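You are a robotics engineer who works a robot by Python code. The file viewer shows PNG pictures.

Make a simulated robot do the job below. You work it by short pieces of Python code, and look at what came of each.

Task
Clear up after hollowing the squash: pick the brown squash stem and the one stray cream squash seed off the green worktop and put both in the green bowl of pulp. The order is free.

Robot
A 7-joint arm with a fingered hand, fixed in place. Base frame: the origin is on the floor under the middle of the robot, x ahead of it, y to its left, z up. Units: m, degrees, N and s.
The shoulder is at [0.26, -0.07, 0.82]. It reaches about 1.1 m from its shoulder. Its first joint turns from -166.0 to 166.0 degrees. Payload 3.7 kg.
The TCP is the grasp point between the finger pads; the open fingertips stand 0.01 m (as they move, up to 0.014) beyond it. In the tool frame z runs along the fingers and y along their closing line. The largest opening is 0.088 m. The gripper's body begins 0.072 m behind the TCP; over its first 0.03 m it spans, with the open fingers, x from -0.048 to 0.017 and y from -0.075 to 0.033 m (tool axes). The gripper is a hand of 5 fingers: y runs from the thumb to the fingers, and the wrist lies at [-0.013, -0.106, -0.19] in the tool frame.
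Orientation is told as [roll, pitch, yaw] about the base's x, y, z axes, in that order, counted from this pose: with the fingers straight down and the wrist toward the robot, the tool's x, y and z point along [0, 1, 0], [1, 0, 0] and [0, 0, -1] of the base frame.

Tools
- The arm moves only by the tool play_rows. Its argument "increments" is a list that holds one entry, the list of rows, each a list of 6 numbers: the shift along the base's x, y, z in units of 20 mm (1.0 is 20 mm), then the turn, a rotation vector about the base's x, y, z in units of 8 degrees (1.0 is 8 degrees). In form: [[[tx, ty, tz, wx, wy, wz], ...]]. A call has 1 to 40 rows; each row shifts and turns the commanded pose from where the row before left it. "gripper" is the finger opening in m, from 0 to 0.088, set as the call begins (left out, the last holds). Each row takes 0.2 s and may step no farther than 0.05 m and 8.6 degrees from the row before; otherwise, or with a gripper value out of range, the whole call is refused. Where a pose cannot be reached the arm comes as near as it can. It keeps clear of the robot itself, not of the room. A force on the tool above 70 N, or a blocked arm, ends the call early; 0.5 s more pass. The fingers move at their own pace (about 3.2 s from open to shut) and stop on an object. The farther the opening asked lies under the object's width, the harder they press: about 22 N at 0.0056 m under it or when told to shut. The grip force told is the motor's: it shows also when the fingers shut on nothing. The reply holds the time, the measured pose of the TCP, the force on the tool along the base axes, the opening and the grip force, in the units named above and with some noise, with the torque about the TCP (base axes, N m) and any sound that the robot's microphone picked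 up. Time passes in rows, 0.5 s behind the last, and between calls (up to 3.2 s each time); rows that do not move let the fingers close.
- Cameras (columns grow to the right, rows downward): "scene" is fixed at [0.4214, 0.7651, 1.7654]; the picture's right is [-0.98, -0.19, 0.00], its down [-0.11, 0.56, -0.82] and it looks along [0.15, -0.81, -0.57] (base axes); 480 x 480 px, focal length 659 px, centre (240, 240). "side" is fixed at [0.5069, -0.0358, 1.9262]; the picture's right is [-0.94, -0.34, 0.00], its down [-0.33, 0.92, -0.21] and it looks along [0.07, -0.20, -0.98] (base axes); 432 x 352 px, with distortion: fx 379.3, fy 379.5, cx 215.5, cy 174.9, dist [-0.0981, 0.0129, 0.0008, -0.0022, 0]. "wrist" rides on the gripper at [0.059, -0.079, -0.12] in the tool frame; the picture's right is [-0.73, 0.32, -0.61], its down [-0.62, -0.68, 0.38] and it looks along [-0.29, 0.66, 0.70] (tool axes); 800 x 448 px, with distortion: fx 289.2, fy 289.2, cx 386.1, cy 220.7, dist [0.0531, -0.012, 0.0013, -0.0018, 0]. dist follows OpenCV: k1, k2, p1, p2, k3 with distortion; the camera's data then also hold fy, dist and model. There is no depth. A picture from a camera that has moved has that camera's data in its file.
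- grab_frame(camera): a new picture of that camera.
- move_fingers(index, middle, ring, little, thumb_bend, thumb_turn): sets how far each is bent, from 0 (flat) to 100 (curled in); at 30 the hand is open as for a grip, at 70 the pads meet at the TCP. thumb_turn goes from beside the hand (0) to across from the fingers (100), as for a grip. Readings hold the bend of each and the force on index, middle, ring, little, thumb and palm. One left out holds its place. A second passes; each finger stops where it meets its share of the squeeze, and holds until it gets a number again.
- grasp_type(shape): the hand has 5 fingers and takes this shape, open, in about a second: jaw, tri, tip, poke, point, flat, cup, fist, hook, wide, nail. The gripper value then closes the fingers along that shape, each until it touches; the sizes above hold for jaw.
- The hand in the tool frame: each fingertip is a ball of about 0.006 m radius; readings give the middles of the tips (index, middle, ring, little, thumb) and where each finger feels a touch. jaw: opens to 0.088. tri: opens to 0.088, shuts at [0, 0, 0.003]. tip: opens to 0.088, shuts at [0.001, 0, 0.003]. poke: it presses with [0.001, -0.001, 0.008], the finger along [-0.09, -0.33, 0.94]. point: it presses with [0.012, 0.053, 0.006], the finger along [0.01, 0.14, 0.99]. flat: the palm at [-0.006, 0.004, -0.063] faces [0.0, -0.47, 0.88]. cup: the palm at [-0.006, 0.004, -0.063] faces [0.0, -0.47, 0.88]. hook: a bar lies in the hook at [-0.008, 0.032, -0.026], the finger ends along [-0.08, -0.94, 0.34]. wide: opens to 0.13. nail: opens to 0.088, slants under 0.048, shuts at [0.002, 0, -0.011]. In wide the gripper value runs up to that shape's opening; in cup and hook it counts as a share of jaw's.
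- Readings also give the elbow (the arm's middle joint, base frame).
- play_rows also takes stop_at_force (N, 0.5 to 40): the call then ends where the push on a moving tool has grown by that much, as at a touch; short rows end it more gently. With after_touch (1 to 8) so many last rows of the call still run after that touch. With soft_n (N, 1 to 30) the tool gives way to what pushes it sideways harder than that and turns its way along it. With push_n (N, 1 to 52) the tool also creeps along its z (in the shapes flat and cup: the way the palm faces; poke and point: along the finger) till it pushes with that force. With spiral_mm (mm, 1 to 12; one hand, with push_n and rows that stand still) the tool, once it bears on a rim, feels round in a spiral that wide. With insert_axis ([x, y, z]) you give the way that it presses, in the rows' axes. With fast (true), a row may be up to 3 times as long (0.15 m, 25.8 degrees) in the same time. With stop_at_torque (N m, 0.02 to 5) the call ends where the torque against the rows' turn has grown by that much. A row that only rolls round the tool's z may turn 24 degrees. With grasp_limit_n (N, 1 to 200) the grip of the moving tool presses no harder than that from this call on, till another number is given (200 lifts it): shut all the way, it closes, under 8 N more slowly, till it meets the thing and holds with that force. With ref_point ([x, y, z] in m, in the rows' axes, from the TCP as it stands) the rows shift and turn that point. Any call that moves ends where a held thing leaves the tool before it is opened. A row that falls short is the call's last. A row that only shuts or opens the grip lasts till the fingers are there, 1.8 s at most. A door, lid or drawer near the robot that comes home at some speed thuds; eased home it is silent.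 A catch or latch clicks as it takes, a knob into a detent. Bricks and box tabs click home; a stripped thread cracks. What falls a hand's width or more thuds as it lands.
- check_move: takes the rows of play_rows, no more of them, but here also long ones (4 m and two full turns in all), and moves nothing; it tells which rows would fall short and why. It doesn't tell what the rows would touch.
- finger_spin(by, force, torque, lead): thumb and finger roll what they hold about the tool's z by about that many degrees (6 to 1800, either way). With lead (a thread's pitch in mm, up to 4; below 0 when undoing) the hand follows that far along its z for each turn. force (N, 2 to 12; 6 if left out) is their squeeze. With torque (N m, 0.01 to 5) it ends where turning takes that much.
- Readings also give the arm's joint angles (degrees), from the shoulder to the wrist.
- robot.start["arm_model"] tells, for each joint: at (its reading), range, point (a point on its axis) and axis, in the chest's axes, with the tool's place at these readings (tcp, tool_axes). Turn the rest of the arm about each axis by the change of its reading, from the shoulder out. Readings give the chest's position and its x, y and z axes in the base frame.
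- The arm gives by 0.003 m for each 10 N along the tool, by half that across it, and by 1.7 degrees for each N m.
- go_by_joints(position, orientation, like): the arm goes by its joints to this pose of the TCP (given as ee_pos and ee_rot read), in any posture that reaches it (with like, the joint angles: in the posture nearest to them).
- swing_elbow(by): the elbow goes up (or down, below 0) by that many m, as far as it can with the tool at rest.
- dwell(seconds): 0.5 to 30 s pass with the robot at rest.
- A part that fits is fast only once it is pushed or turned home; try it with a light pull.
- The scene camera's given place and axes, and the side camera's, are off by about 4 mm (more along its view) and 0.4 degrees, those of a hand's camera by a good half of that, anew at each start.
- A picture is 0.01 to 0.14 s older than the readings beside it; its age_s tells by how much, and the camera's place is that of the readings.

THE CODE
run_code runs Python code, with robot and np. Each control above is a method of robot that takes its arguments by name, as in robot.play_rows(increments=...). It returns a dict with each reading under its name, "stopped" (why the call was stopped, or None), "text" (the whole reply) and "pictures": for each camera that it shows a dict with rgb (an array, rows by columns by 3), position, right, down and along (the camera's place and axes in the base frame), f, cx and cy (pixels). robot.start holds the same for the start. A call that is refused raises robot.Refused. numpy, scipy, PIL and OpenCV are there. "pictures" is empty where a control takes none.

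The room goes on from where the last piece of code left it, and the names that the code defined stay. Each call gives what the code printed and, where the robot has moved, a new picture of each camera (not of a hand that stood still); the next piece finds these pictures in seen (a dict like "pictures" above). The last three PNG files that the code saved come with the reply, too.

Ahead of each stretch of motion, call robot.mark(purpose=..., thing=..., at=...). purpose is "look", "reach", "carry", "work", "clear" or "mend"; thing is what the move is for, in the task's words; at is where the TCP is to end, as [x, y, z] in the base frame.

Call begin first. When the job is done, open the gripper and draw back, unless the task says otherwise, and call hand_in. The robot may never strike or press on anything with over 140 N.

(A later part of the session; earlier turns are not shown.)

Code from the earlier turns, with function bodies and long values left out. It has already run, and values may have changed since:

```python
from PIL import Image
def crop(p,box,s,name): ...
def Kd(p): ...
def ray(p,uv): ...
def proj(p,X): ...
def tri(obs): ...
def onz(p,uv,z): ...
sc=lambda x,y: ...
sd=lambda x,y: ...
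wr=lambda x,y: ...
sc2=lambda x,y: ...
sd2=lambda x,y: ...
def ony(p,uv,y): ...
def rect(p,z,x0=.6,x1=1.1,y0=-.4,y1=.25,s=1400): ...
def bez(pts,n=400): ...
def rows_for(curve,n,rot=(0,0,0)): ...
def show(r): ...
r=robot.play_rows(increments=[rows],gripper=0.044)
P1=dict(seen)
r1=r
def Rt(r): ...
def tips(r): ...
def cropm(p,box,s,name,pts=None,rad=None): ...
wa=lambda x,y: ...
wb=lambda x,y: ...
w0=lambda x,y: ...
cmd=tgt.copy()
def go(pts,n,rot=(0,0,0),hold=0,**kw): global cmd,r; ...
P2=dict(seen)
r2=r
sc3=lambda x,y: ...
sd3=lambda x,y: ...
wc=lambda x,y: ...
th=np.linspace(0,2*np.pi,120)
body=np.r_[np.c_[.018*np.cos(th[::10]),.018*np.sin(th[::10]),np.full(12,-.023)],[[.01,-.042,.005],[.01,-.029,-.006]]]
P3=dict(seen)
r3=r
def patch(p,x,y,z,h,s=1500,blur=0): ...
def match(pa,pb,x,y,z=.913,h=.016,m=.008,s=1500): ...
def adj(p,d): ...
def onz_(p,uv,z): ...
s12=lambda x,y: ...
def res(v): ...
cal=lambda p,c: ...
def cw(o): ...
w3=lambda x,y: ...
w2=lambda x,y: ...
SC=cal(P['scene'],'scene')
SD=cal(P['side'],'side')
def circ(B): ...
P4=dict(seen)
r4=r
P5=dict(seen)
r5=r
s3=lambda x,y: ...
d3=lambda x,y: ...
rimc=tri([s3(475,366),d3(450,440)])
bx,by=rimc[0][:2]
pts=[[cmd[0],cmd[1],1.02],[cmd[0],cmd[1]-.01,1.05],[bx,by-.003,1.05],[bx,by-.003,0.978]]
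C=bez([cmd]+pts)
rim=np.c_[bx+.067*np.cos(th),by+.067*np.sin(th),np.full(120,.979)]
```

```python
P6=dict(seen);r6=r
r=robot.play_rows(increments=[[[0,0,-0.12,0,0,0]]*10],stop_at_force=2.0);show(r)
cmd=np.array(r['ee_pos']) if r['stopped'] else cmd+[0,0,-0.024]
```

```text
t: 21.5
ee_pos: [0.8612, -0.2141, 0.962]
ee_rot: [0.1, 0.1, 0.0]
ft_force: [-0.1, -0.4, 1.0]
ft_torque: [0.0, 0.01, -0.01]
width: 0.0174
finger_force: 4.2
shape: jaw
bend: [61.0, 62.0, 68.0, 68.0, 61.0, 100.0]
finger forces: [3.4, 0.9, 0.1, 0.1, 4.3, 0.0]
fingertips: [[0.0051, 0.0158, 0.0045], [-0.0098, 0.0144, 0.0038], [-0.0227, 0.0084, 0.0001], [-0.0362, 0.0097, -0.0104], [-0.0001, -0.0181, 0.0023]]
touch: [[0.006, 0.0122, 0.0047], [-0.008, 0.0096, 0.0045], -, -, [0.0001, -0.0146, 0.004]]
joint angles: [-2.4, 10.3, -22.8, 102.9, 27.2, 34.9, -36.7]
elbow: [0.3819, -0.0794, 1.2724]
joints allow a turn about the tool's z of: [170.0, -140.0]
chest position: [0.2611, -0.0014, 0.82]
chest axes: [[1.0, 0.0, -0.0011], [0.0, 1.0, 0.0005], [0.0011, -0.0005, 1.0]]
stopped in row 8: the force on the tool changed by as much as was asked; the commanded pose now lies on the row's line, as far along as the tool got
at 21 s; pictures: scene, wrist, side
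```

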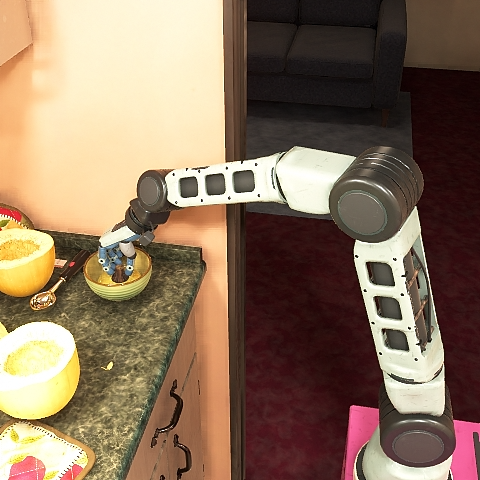

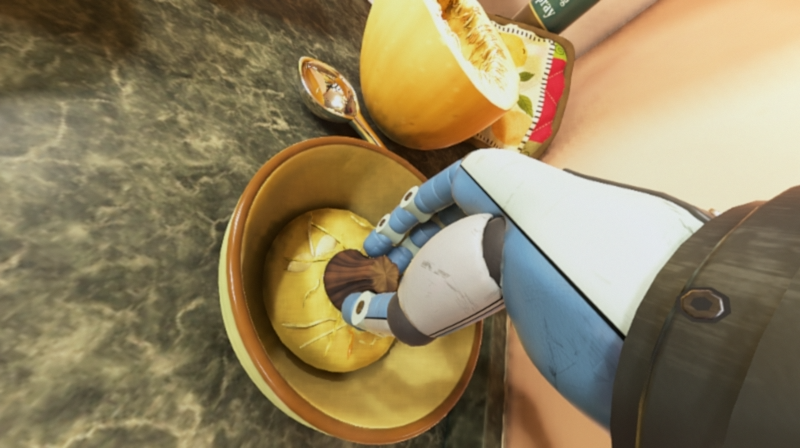

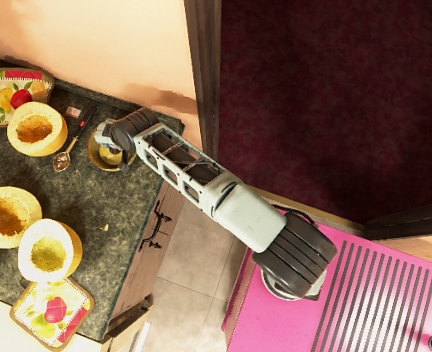

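```python
robot.mark(purpose="clear",thing="brown squash stem",at=[0.835,-0.115,1.02])
r=robot.play_rows(increments=[[[0]*6]],gripper=0.038);show(r)
go([cmd+[0,0,.05],[.855,-.2,1.03],[0.835,-0.115,1.02]],9)
robot.mark(purpose="reach",thing="cream squash seed",at=[0.8095,-0.008,0.912])
r=robot.grasp_type(shape="nail");show(r)
ims=[rect(cal(PP['wrist'],'wrist'),.9112,.79,.83,-.027,.013,12000) for PP in (P1,P3,P4)]
Image.fromarray(np.hstack(ims)).save('a.png')
```

```text
t: 22.8
ee_pos: [0.8612, -0.2141, 0.9619]
ee_rot: [0.1, 0.1, -0.1]
ft_force: [0.1, 0.8, 0.1]
mean force: [0.14, -0.06, 0.3]
ft_torque: [0.0, -0.02, -0.01]
width: 0.0353
finger_force: 0.1
shape: jaw
bend: [52.0, 52.0, 53.0, 53.0, 54.0, 100.0]
finger forces: [0.0, 0.0, 0.0, 0.0, 0.0, 0.0]
fingertips: [[0.0046, 0.0255, 0.0041], [-0.0101, 0.0255, 0.0043], [-0.023, 0.0246, 0.0002], [-0.0362, 0.0271, -0.0102], [-0.0002, -0.0252, 0.0031]]
joint angles: [-2.4, 10.3, -22.8, 102.9, 27.2, 34.9, -36.8]
elbow: [0.3819, -0.0794, 1.2724]
joints allow a turn about the tool's z of: [170.0, -140.0]
chest position: [0.2611, -0.0014, 0.82]
chest axes: [[1.0, 0.0, -0.0011], [0.0, 1.0, 0.0005], [0.0011, -0.0005, 1.0]]
t: 25.0
ee_pos: [0.8328, -0.1139, 1.021]
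ee_rot: [0.1, 0.0, -0.1]
ft_force: [0.2, -0.4, 1.1]
ft_torque: [0.02, 0.01, -0.03]
width: 0.0352
finger_force: 0.0
shape: jaw
bend: [52.0, 52.0, 53.0, 53.0, 55.0, 100.0]
finger forces: [0.0, 0.1, 0.0, 0.1, 0.0, 0.1]
fingertips: [[0.0046, 0.0255, 0.0041], [-0.0101, 0.0255, 0.0043], [-0.023, 0.0246, 0.0002], [-0.0362, 0.0271, -0.0102], [-0.0007, -0.025, 0.0028]]
joint angles: [-12.9, 2.4, -20.4, 103.7, 8.5, 37.6, -12.2]
elbow: [0.318, -0.0718, 1.2811]
joints allow a turn about the tool's z of: [150.0, -140.0]
chest position: [0.261, -0.0013, 0.82]
chest axes: [[1.0, 0.0, -0.001], [0.0, 1.0, 0.0004], [0.001, -0.0004, 1.0]]
t: 25.9
ee_pos: [0.8328, -0.1142, 1.0211]
ee_rot: [0.1, 0.0, -0.1]
ft_force: [0.5, 0.4, -0.1]
ft_torque: [0.01, 0.04, 0.01]
width: 0.0771
finger_force: 0.1
shape: nail
bend: [32.0, 91.0, 93.0, 92.0, 37.0, 99.0]
finger forces: [0.1, 0.1, 0.0, 0.1, 0.0, 0.0]
fingertips: [[0.0004, 0.0458, 0.0033], [-0.0078, -0.0035, -0.0374], [-0.0216, -0.0064, -0.0431], [-0.031, -0.0064, -0.047], [-0.0003, -0.0483, 0.0011]]
joint angles: [-12.9, 2.4, -20.4, 103.6, 8.5, 37.6, -12.2]
elbow: [0.318, -0.0718, 1.2811]
chest position: [0.261, -0.0013, 0.82]
chest axes: [[1.0, 0.0, -0.001], [0.0, 1.0, 0.0004], [0.001, -0.0004, 1.0]]
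at 26 s; pictures: scene, wrist, side, a.png
```

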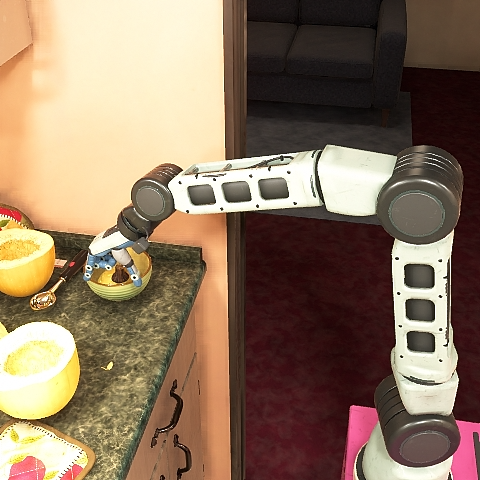

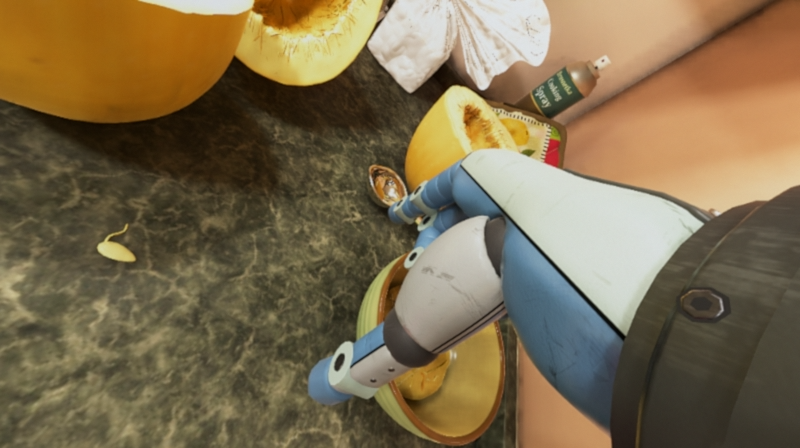

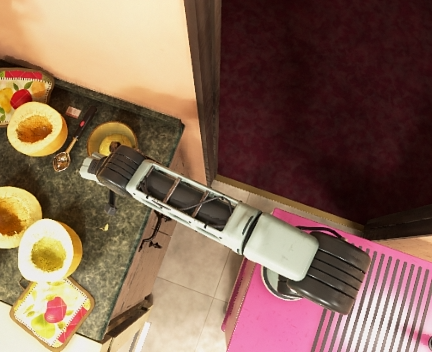

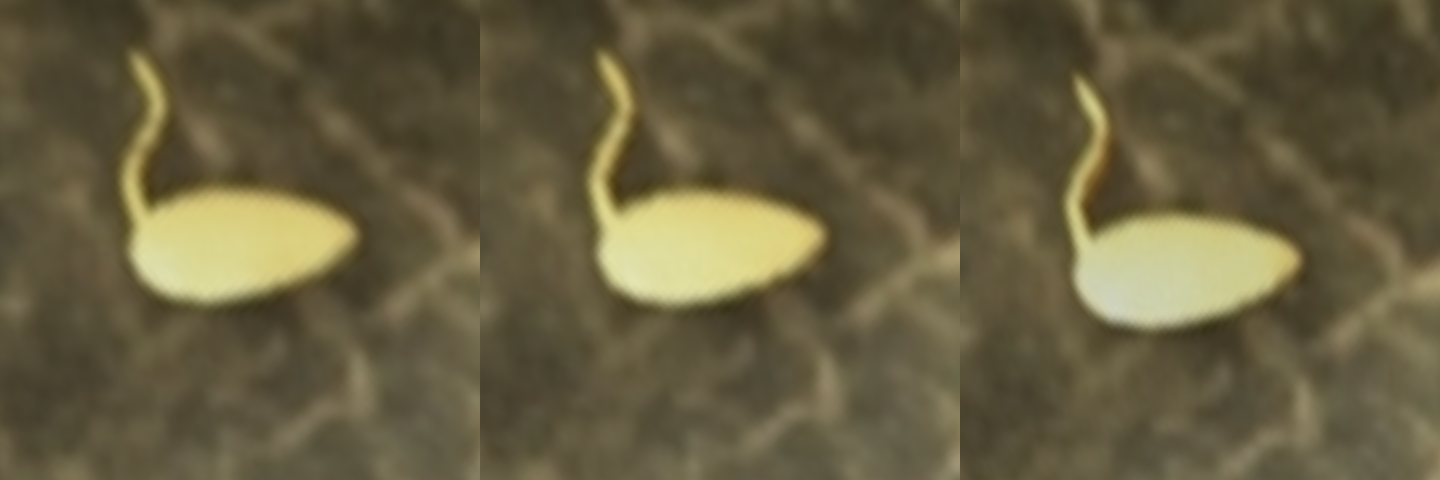

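```python
robot.mark(purpose="reach",thing="cream squash seed",at=[0.809,-0.007,0.912])
go([[0.815,-0.06,1.01],[0.809,-0.007,0.985],[0.809,-0.007,0.926]],12,rot=(0,0,5.5),gripper=0.021)
```

```text
t: 29.1
ee_pos: [0.806, -0.0056, 0.9283]
ee_rot: [0.1, 0.0, 5.2]
ft_force: [0.0, 0.1, -0.2]
ft_torque: [0.0, -0.02, -0.02]
width: 0.021
finger_force: 0.0
shape: nail
bend: [71.0, 93.0, 95.0, 96.0, 50.0, 100.0]
finger forces: [0.1, 0.0, 0.0, 0.0, 0.0, 0.0]
fingertips: [[0.0021, 0.0161, -0.0113], [-0.0073, -0.0033, -0.0401], [-0.0206, -0.0057, -0.0475], [-0.0305, -0.0074, -0.0522], [0.0014, -0.0171, -0.0112]]
joint angles: [-18.8, 2.5, -13.8, 116.8, 1.5, 23.7, -1.3]
elbow: [0.3199, -0.0596, 1.2843]
joints allow a turn about the tool's z of: [0.0, 0.0]
chest position: [0.261, -0.0012, 0.82]
chest axes: [[1.0, 0.0, -0.001], [0.0, 1.0, 0.0003], [0.001, -0.0003, 1.0]]
at 29 s; pictures: scene, wrist, side
```

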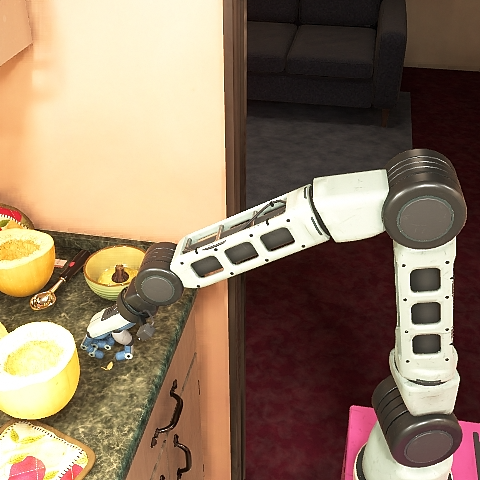

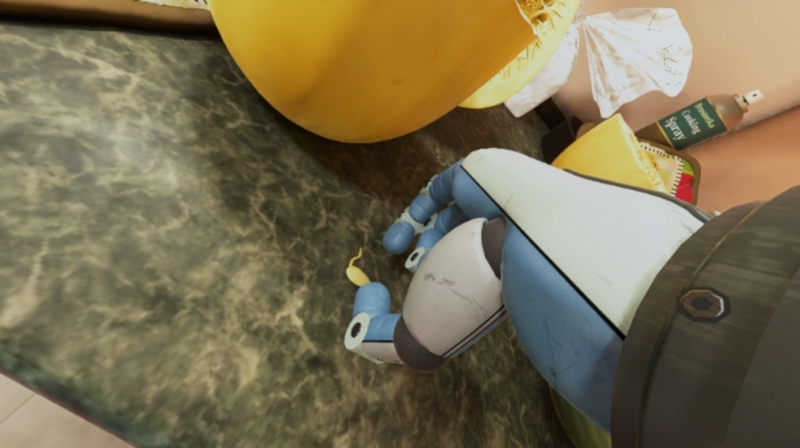

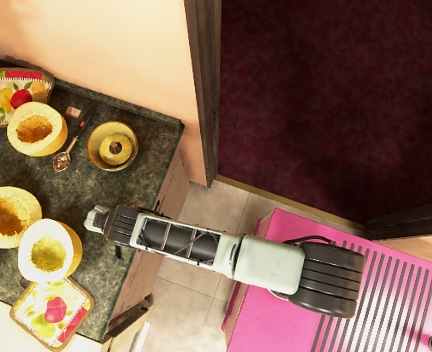

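```python
P7=dict(seen);r7=r
print(tips(r7))
cropm(cal(P7['wrist'],'wrist'),(310,210,430,340),8,'a.png',tips(r7)[[0,4]],0.006)
cropm(cal(P7['scene'],'scene'),(70,310,145,385),12,'b.png',tips(r7)[[0,4]],0.006)
Image.fromarray(np.hstack([rect(cal(PP['wrist'],'wrist'),.9112,.79,.83,-.027,.013,12000) for PP in (P2,P5,P7)])).save('c.png')
for PP,rr in ((P1,r1),(P2,r2),(P3,r3),(P4,r4),(P5,r5),(P7,r7)): print(((PP['wrist']['position']-np.array(rr['ee_pos']))@Rt(rr)).round(4))
```

```text
[[ 0.8218452  -0.0020691   0.93960365]
 [ 0.80338154 -0.01323873  0.9683872 ]
 [ 0.802198   -0.02671435  0.97576397]
 [ 0.801403   -0.03673584  0.98044669]
 [ 0.78884526 -0.00577505  0.93950243]]
[ 0.0591 -0.0784 -0.1193]
[ 0.0582 -0.0789 -0.1201]
[ 0.0592 -0.0795 -0.119 ]
[ 0.0602 -0.0805 -0.1191]
[ 0.0582 -0.0773 -0.1198]
[ 0.0578 -0.0781 -0.1194]
at 29 s; pictures: a.png, b.png, c.png
```

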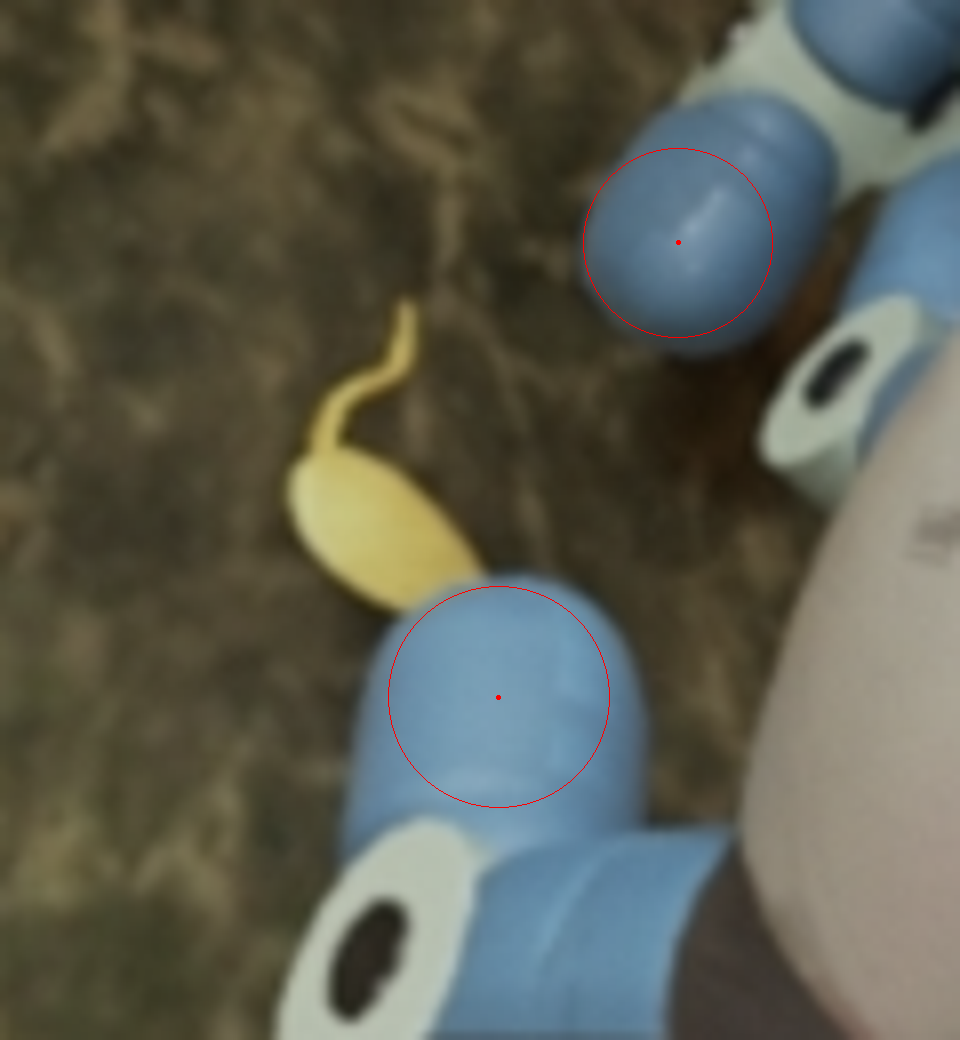

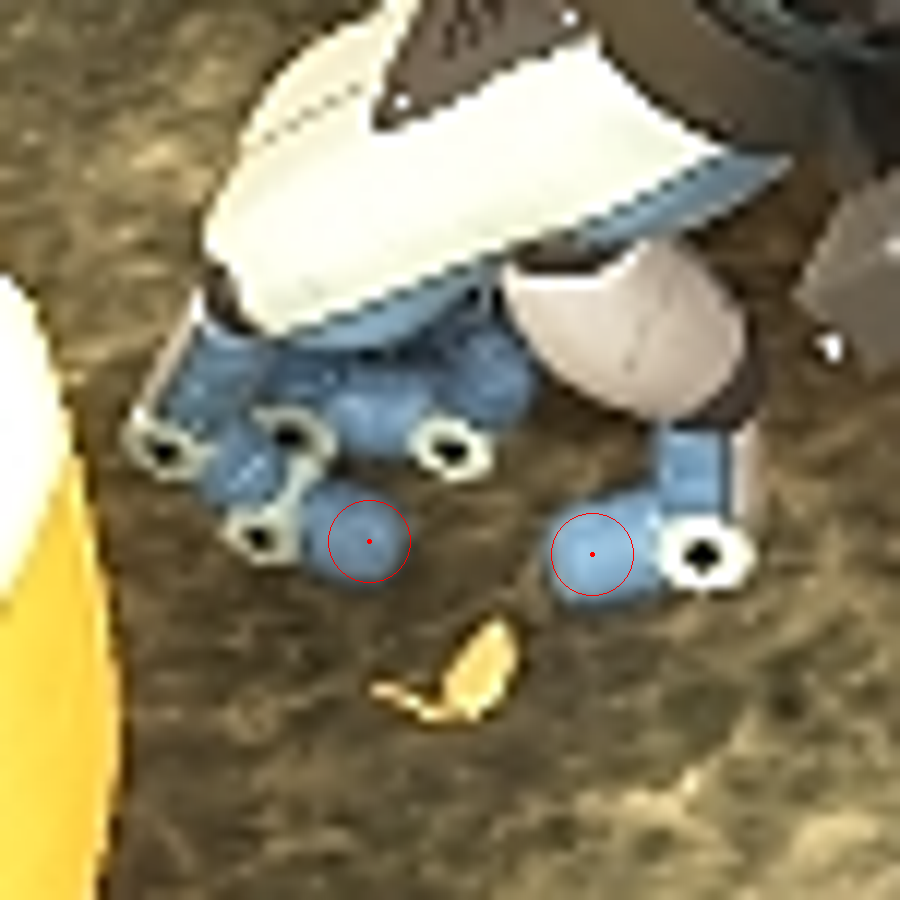

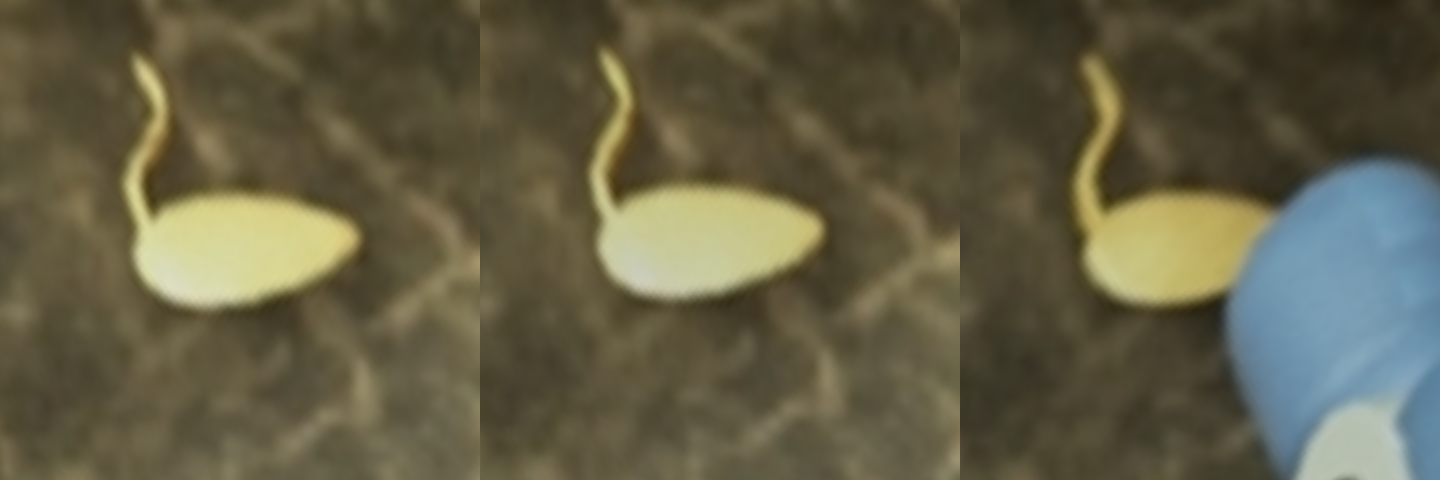

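```python
robot.mark(purpose="reach",thing="cream squash seed",at=[0.810,-0.0072,0.905])
go([cmd+[0.0032,-0.0007,-0.008],cmd+[0.0032,-0.0007,-0.0175]],5,hold=1)
print(tips(r)[[0,4]].mean(0))
```

```text
t: 30.3
ee_pos: [0.8113, -0.0063, 0.9079]
ee_rot: [0.1, 0.0, 5.2]
ft_force: [0.4, 0.1, -0.4]
ft_torque: [0.01, 0.01, -0.04]
width: 0.021
finger_force: 0.1
shape: nail
bend: [71.0, 93.0, 95.0, 96.0, 50.0, 100.0]
finger forces: [0.0, 0.0, 0.0, 0.1, 0.0, 0.0]
fingertips: [[0.0021, 0.0161, -0.0113], [-0.0073, -0.0033, -0.0401], [-0.0206, -0.0057, -0.0475], [-0.0305, -0.0074, -0.0522], [0.0014, -0.0171, -0.0112]]
joint angles: [-18.2, 4.1, -13.6, 118.0, 3.2, 21.0, -2.9]
elbow: [0.3326, -0.0552, 1.2814]
joints allow a turn about the tool's z of: [0.0, 0.0]
chest position: [0.261, -0.0012, 0.82]
chest axes: [[1.0, 0.0, -0.001], [0.0, 1.0, 0.0002], [0.001, -0.0002, 1.0]]
[ 0.81064523 -0.00462208  0.91915304]
at 30 s; pictures: scene, wrist, side
```

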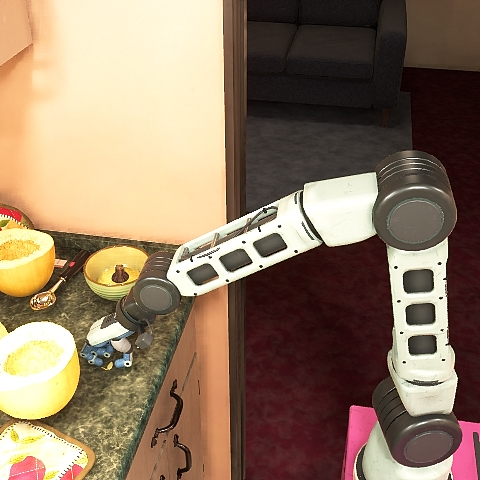

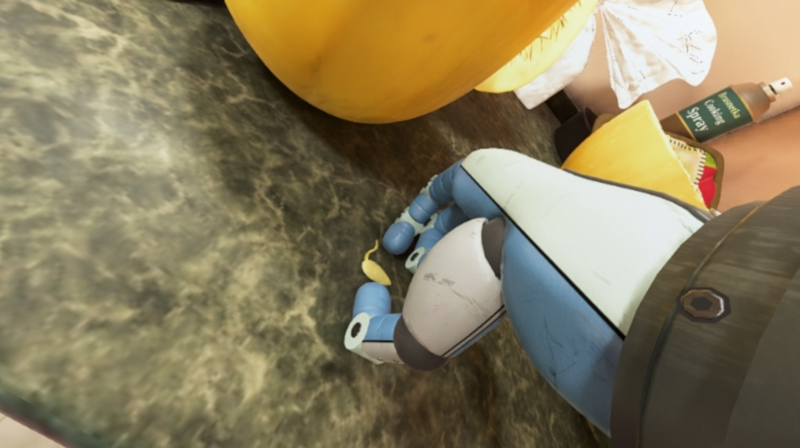

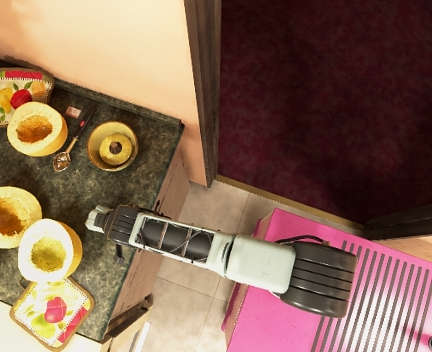

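```python
P8=dict(seen);r8=r
cropm(cal(P8['wrist'],'wrist'),(330,205,450,335),8,'a.png',tips(r8)[[0,4]],0.006)
cropm(cal(P8['scene'],'scene'),(70,315,145,390),12,'b.png',tips(r8)[[0,4]],0.006)
print(((P8['wrist']['position']-np.array(r8['ee_pos']))@Rt(r8)).round(4))
```

```text
[ 0.0593 -0.0797 -0.12  ]
at 30 s; pictures: a.png, b.png
```

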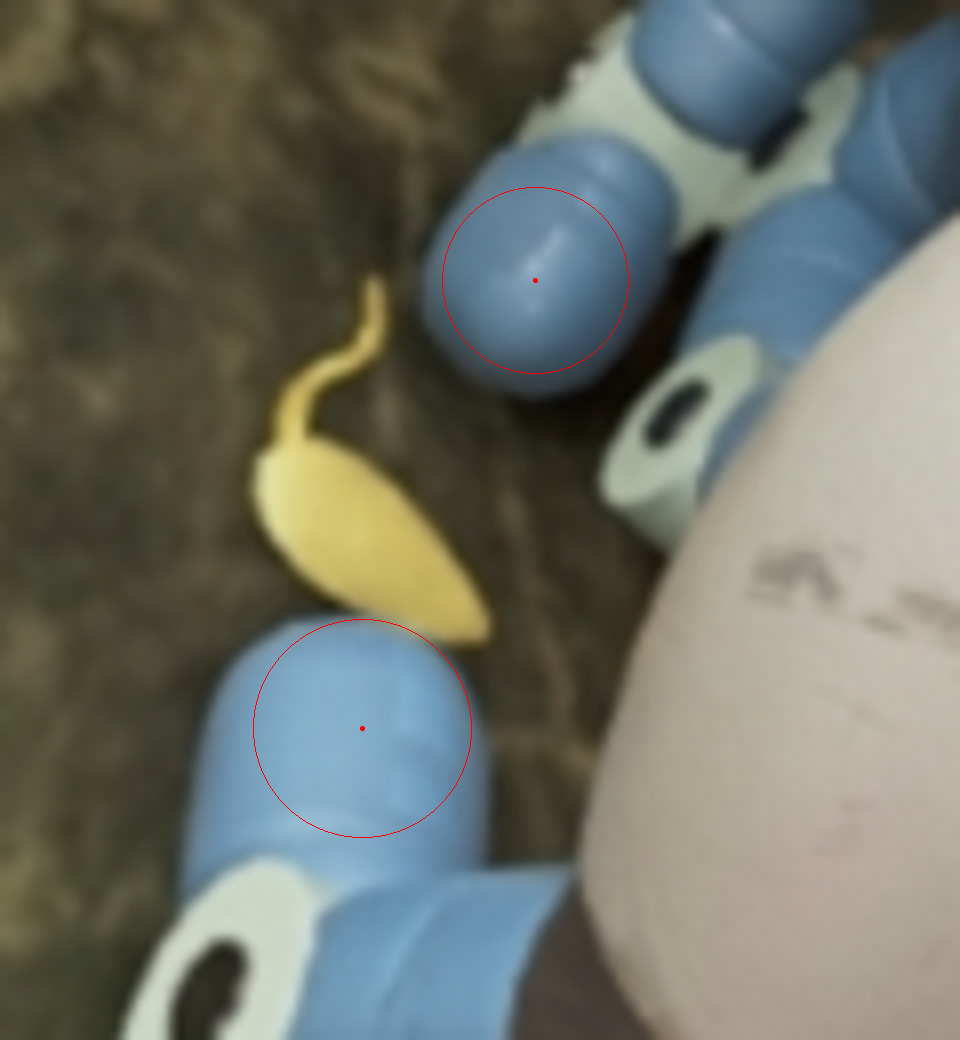

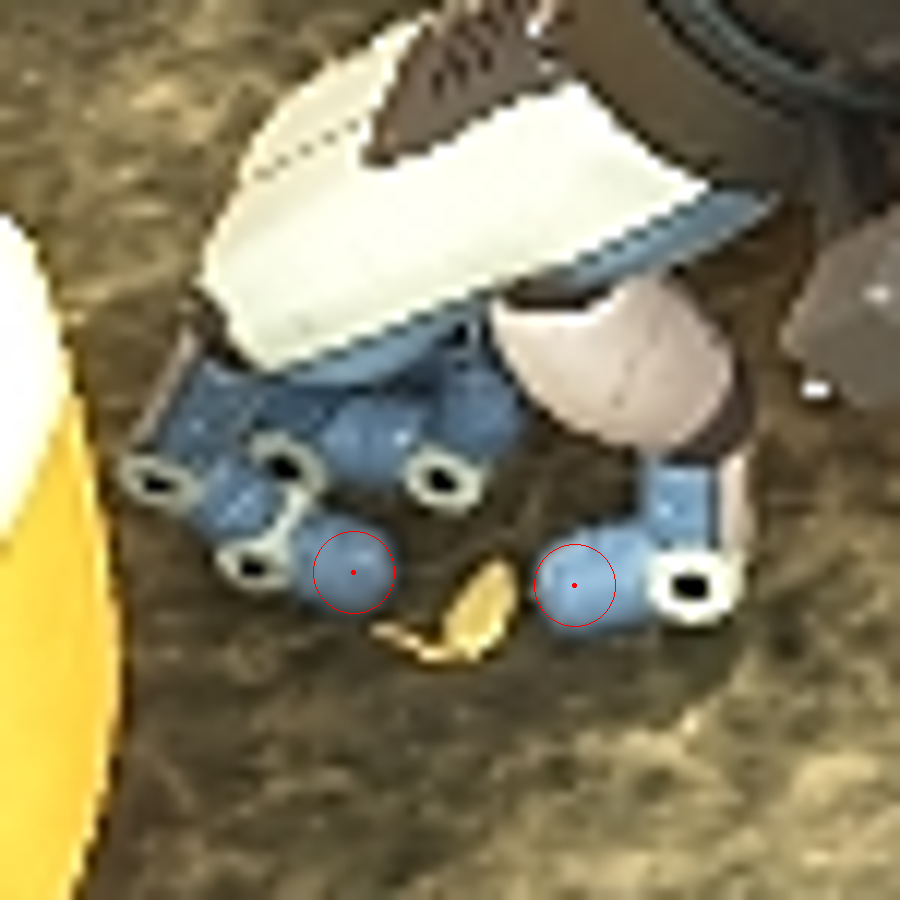

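```python
r=robot.play_rows(increments=[[[-0.02,-0.05,0,0,0,0]]+[[0]*6]*3],push_n=3);show(r)
if r['ft_force'][2]>1.5:
    r=robot.play_rows(increments=[[[0]*6]*8],gripper=0.0,grasp_limit_n=5,push_n=3);show(r)
print(tips(r)[[0,4]])
```

```text
t: 31.6
ee_pos: [0.8115, -0.008, 0.906]
ee_rot: [0.1, -0.1, 5.1]
ft_force: [0.0, -0.8, 4.1]
mean force: [0.13, -0.72, 1.96]
ft_torque: [0.01, -0.03, 0.0]
width: 0.022
finger_force: 0.0
shape: nail
bend: [71.0, 93.0, 95.0, 96.0, 50.0, 100.0]
finger forces: [2.8, 0.0, 0.0, 0.1, 1.8, 0.0]
fingertips: [[0.0021, 0.0161, -0.0113], [-0.0073, -0.0033, -0.0401], [-0.0206, -0.0057, -0.0475], [-0.0305, -0.0074, -0.0522], [0.0014, -0.0171, -0.0112]]
touch: [[0.0052, 0.0127, -0.0056], -, -, -, [-0.0006, -0.0147, -0.0052]]
joint angles: [-18.0, 4.2, -13.5, 118.3, 3.5, 20.4, -3.3]
elbow: [0.3348, -0.055, 1.2827]
joints allow a turn about the tool's z of: [0.0, 0.0]
chest position: [0.2609, -0.0012, 0.82]
chest axes: [[1.0, 0.0, -0.0009], [0.0, 1.0, 0.0003], [0.0009, -0.0003, 1.0]]
t: 34.6
ee_pos: [0.8112, -0.0077, 0.9049]
ee_rot: [0.2, -0.1, 5.2]
ft_force: [0.7, -1.0, 4.7]
mean force: [0.79, -0.07, 3.09]
ft_torque: [0.03, 0.02, 0.01]
width: 0.0002
finger_force: 4.9
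shape: nail
bend: [77.0, 100.0, 100.0, 100.0, 50.0, 100.0]
finger forces: [0.0, 0.0, 0.0, 0.1, 0.0, 0.0]
fingertips: [[0.0055, 0.0006, -0.0104], [-0.0067, -0.0019, -0.0476], [-0.021, -0.0035, -0.0532], [-0.0304, -0.0057, -0.0579], [0.0021, -0.008, -0.0129]]
joint angles: [-17.9, 4.3, -13.5, 118.4, 3.7, 20.4, -3.5]
elbow: [0.3337, -0.0556, 1.28]
joints allow a turn about the tool's z of: [0.0, 0.0]
chest position: [0.261, -0.0012, 0.82]
chest axes: [[1.0, 0.0, -0.0009], [0.0, 1.0, 0.0003], [0.0009, -0.0003, 1.0]]
[[ 0.81128423 -0.00220609  0.91532017]
 [ 0.80302426 -0.0063806   0.91779327]]
at 35 s; pictures: scene, wrist, side
```

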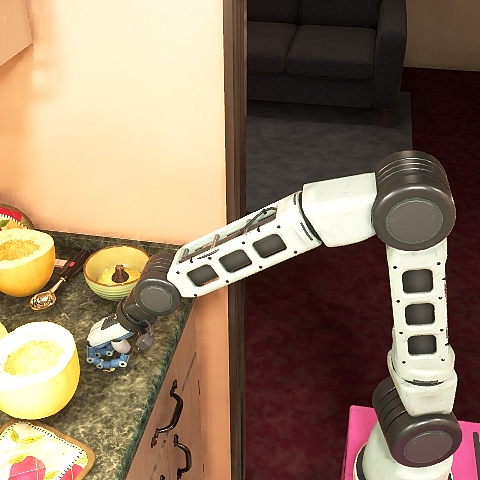

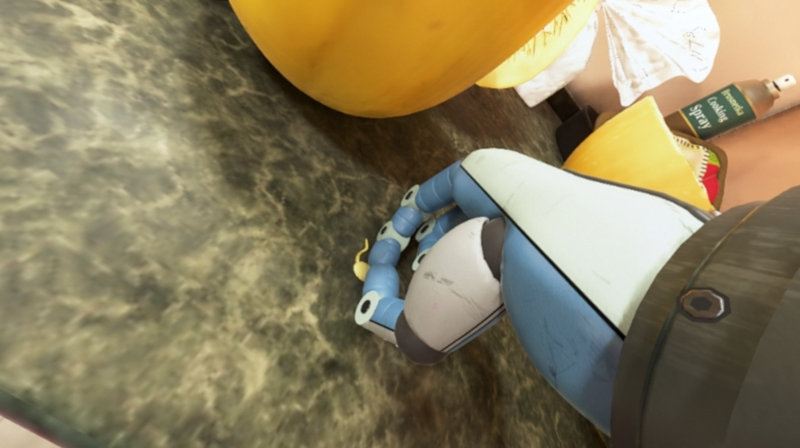

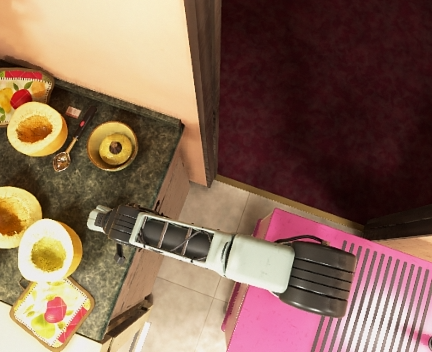

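```python
P9=dict(seen);r9=r
cropm(cal(P9['wrist'],'wrist'),(330,205,450,335),8,'a.png',tips(r9)[[0,4]])
cropm(cal(P9['scene'],'scene'),(70,315,145,390),12,'b.png',tips(r9)[[0,4]])
```

```text
at 35 s; pictures: a.png, b.png
```

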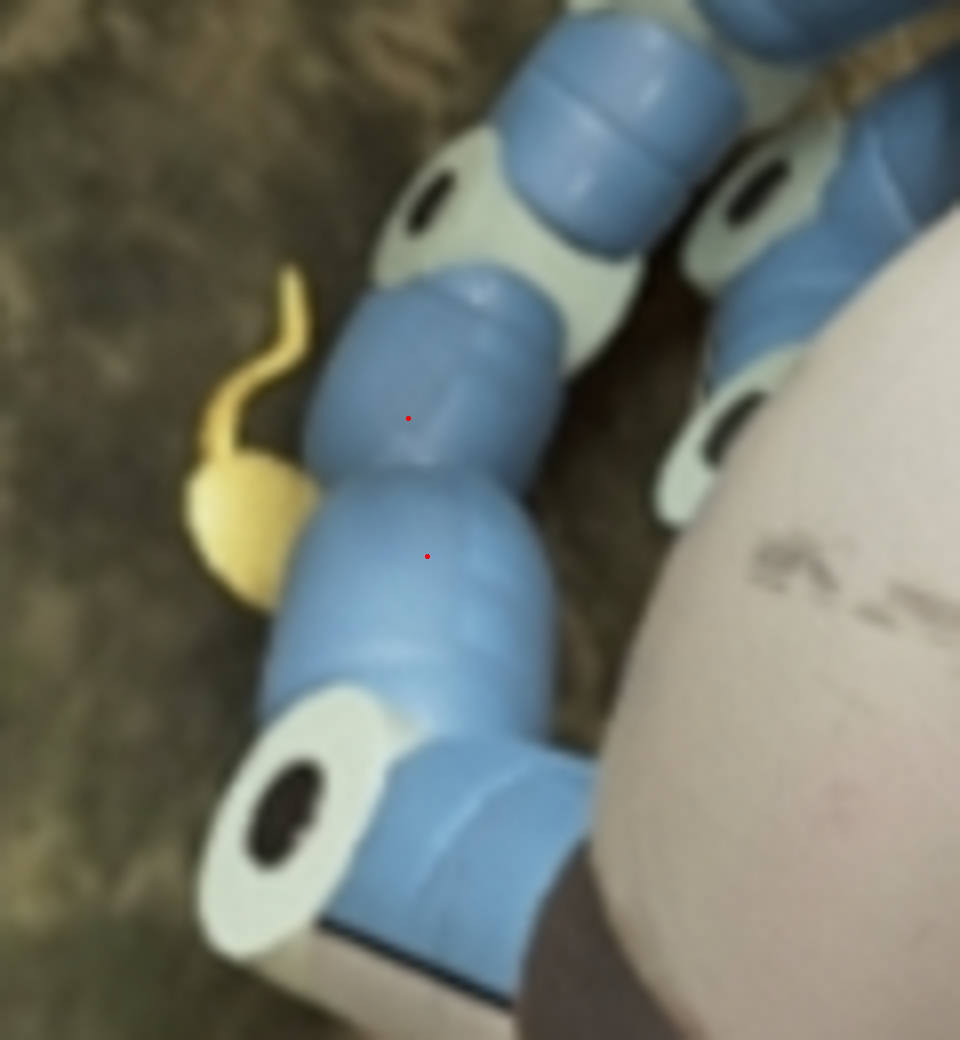

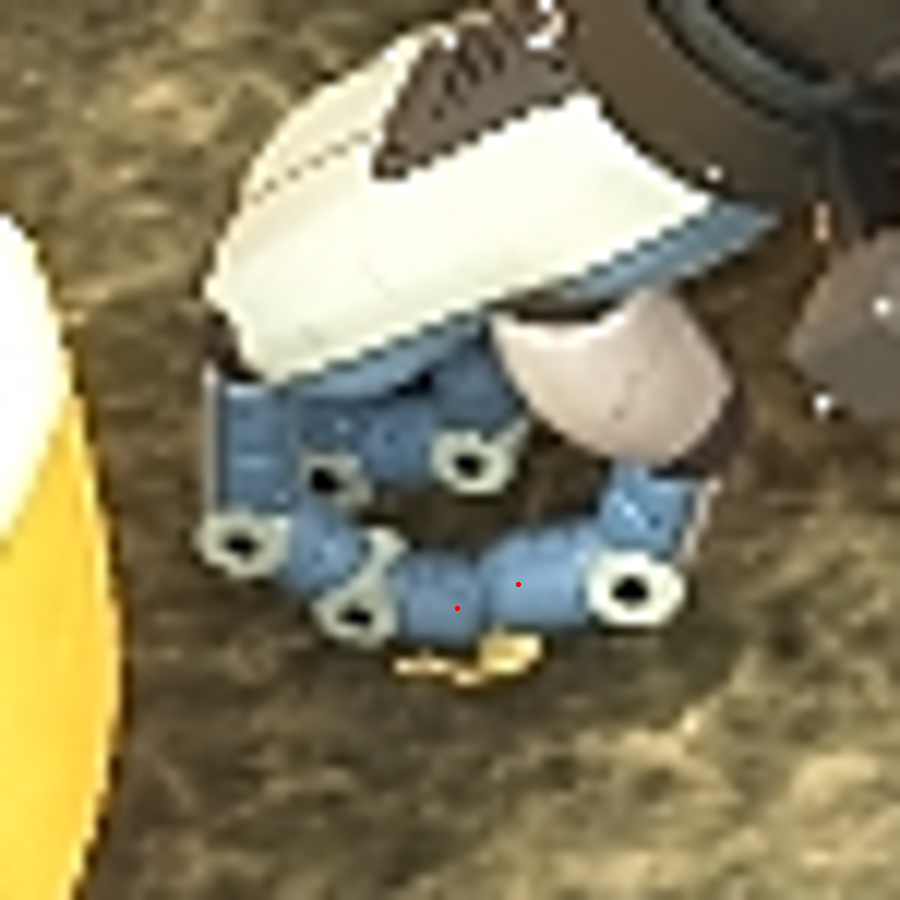

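```python
def W(PP,x,y): return (cal(PP['wrist'],'wrist'),(330+x/8-.5,205+y/8-.5))
def Sx(x,y): return (SC,(70+x/12-.5,315+y/12-.5))
print('before tail',tri([W(P8,373,278),Sx(372,628)]),'root',tri([W(P8,290,445),Sx(440,658)]))
print('after tail',tri([W(P9,290,265),Sx(395,665)]),'root',tri([W(P9,220,455),Sx(478,678)]))
print('index',tri([W(P9,425,425),Sx(445,598)]),'thumb',tri([W(P9,420,585),Sx(527,580)]))
Image.fromarray(np.hstack([rect(cal(PP['wrist'],'wrist'),.9112,.79,.83,-.027,.013,12000) for PP in (P8,P9)])).save('c.png')
```

```text
before tail (array([0.8213, 0.0052, 0.916 ]), [0.0007, 0.0007]) root (array([0.8133, 0.0016, 0.908 ]), [0.0004, 0.0004])
after tail (array([0.8174, 0.0077, 0.9117]), [0.0007, 0.0007]) root (array([0.8066, 0.0037, 0.9072]), [0.0005, 0.0005])
index (array([ 0.8139, -0.0045,  0.9137]), [0.0008, 0.0008]) thumb (array([ 0.8018, -0.0071,  0.9177]), [0.0004, 0.0004])
at 35 s; pictures: c.png
```

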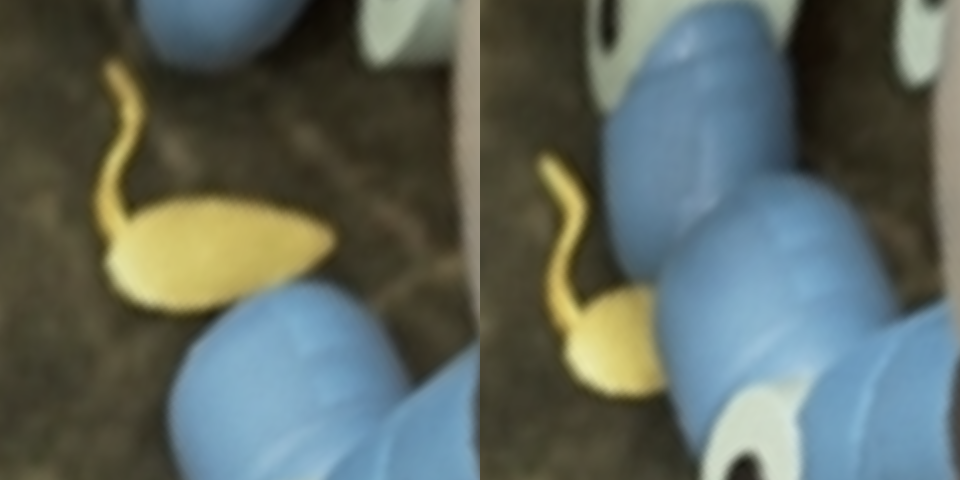

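```python
r=robot.dwell(seconds=0.5);show(r)
```

```text
t: 35.1
ee_pos: [0.8112, -0.0077, 0.9049]
ee_rot: [0.2, -0.1, 5.1]
ft_force: [1.2, -1.0, 4.9]
mean force: [1.02, -0.78, 3.96]
ft_torque: [-0.01, 0.05, -0.02]
width: 0.0002
finger_force: 5.2
shape: nail
bend: [77.0, 100.0, 100.0, 100.0, 50.0, 100.0]
finger forces: [0.0, 0.1, 0.0, 0.0, 0.0, 0.0]
fingertips: [[0.0055, 0.0006, -0.0104], [-0.0067, -0.0019, -0.0476], [-0.021, -0.0035, -0.0532], [-0.0304, -0.0057, -0.0579], [0.0021, -0.008, -0.0129]]
joint angles: [-18.0, 4.3, -13.5, 118.3, 3.7, 20.4, -3.4]
elbow: [0.3337, -0.0556, 1.28]
chest position: [0.261, -0.0012, 0.82]
chest axes: [[1.0, 0.0, -0.0009], [0.0, 1.0, 0.0003], [0.0009, -0.0003, 1.0]]
at 35 s; pictures: scene, wrist, side
```

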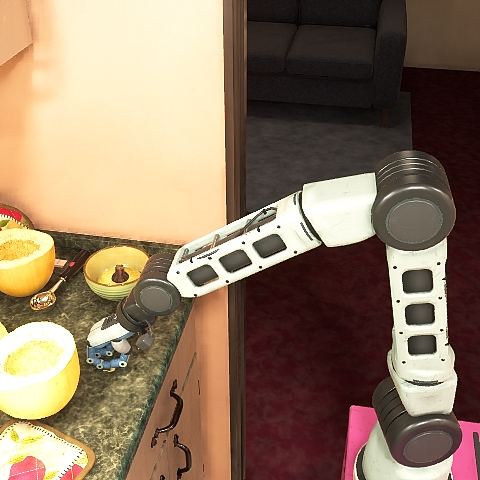

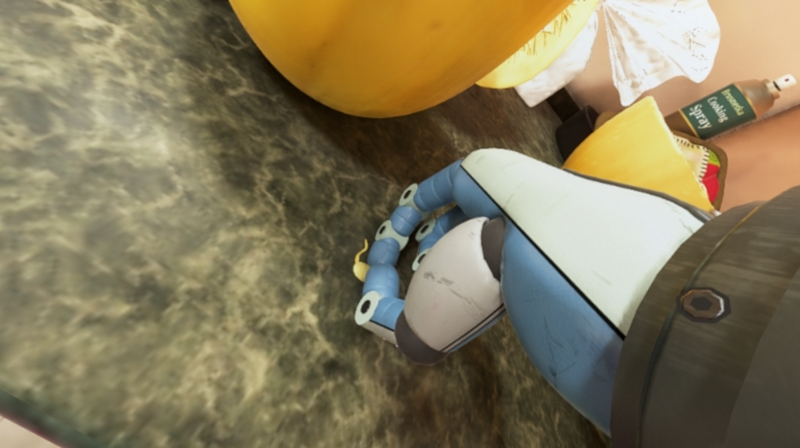

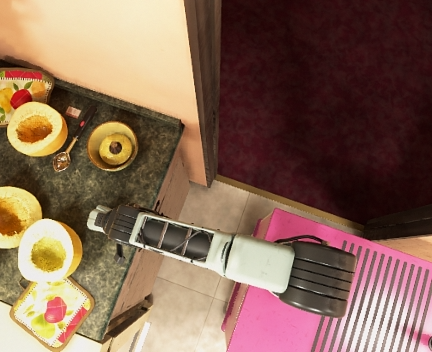

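```python
robot.mark(purpose="carry",thing="cream squash seed",at=[0.811,-0.008,0.913])
cmd=np.array([0.8115,-0.008,0.904])
go([cmd+[0,0,0.008]],1,hold=1)
```

```text
t: 35.9
ee_pos: [0.8101, -0.0078, 0.9108]
ee_rot: [0.1, 0.0, 5.2]
ft_force: [-0.3, 0.1, 0.5]
ft_torque: [0.0, 0.01, -0.01]
width: 0.0002
finger_force: 4.7
shape: nail
bend: [77.0, 100.0, 100.0, 100.0, 50.0, 100.0]
finger forces: [0.0, 0.0, 0.1, 0.1, 0.0, 0.0]
fingertips: [[0.0034, 0.0011, -0.0109], [-0.0067, -0.0019, -0.0476], [-0.021, -0.0035, -0.0532], [-0.0304, -0.0057, -0.0579], [0.0021, -0.008, -0.0129]]
joint angles: [-18.2, 3.9, -13.5, 117.8, 3.0, 21.3, -2.7]
elbow: [0.3311, -0.0571, 1.2826]
joints allow a turn about the tool's z of: [0.0, 0.0]
chest position: [0.261, -0.0012, 0.82]
chest axes: [[1.0, 0.0, -0.001], [0.0, 1.0, 0.0002], [0.001, -0.0002, 1.0]]
stopped in row 2: the held thing left the tool; the commanded pose is now the measured one
at 36 s; pictures: scene, wrist, side
```

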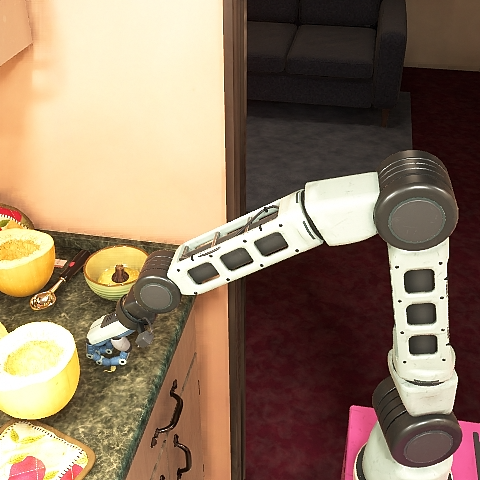

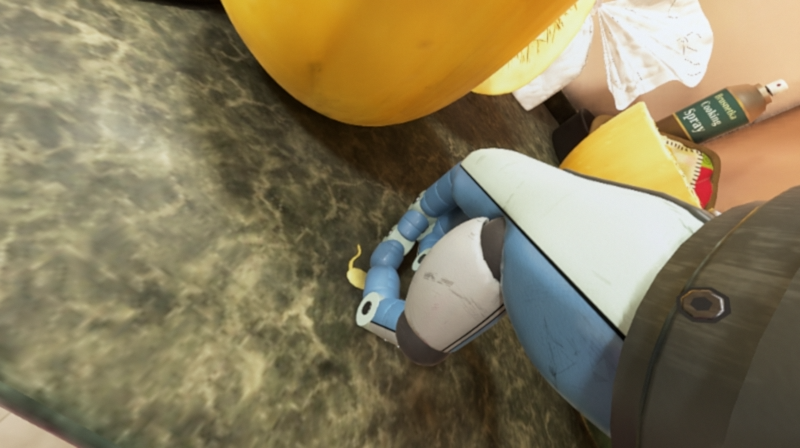

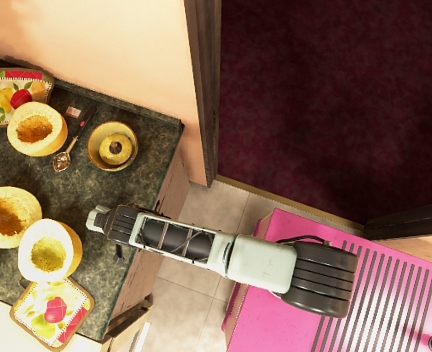

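```python
P10=dict(seen);r10=r
def look(PP,rr):
    cropm(cal(PP['wrist'],'wrist'),(330,205,450,335),8,'a.png',tips(rr)[[0,4]])
    cropm(cal(PP['scene'],'scene'),(70,315,145,390),12,'b.png',tips(rr)[[0,4]])
    Image.fromarray(np.hstack([rect(cal(PP[c],c),.9112,.785,.825,-.027,.013,12000) for c in ('wrist','scene')])).save('c.png')
    print(tips(rr)[[0,4]],((PP['wrist']['position']-np.array(rr['ee_pos']))@Rt(rr)).round(4))
look(P10,r10)
```

```text
[[ 0.81088905 -0.00433325  0.92170592]
 [ 0.80194464 -0.00645613  0.92370365]] [ 0.0607 -0.0792 -0.1208]
at 36 s; pictures: a.png, b.png, c.png
```

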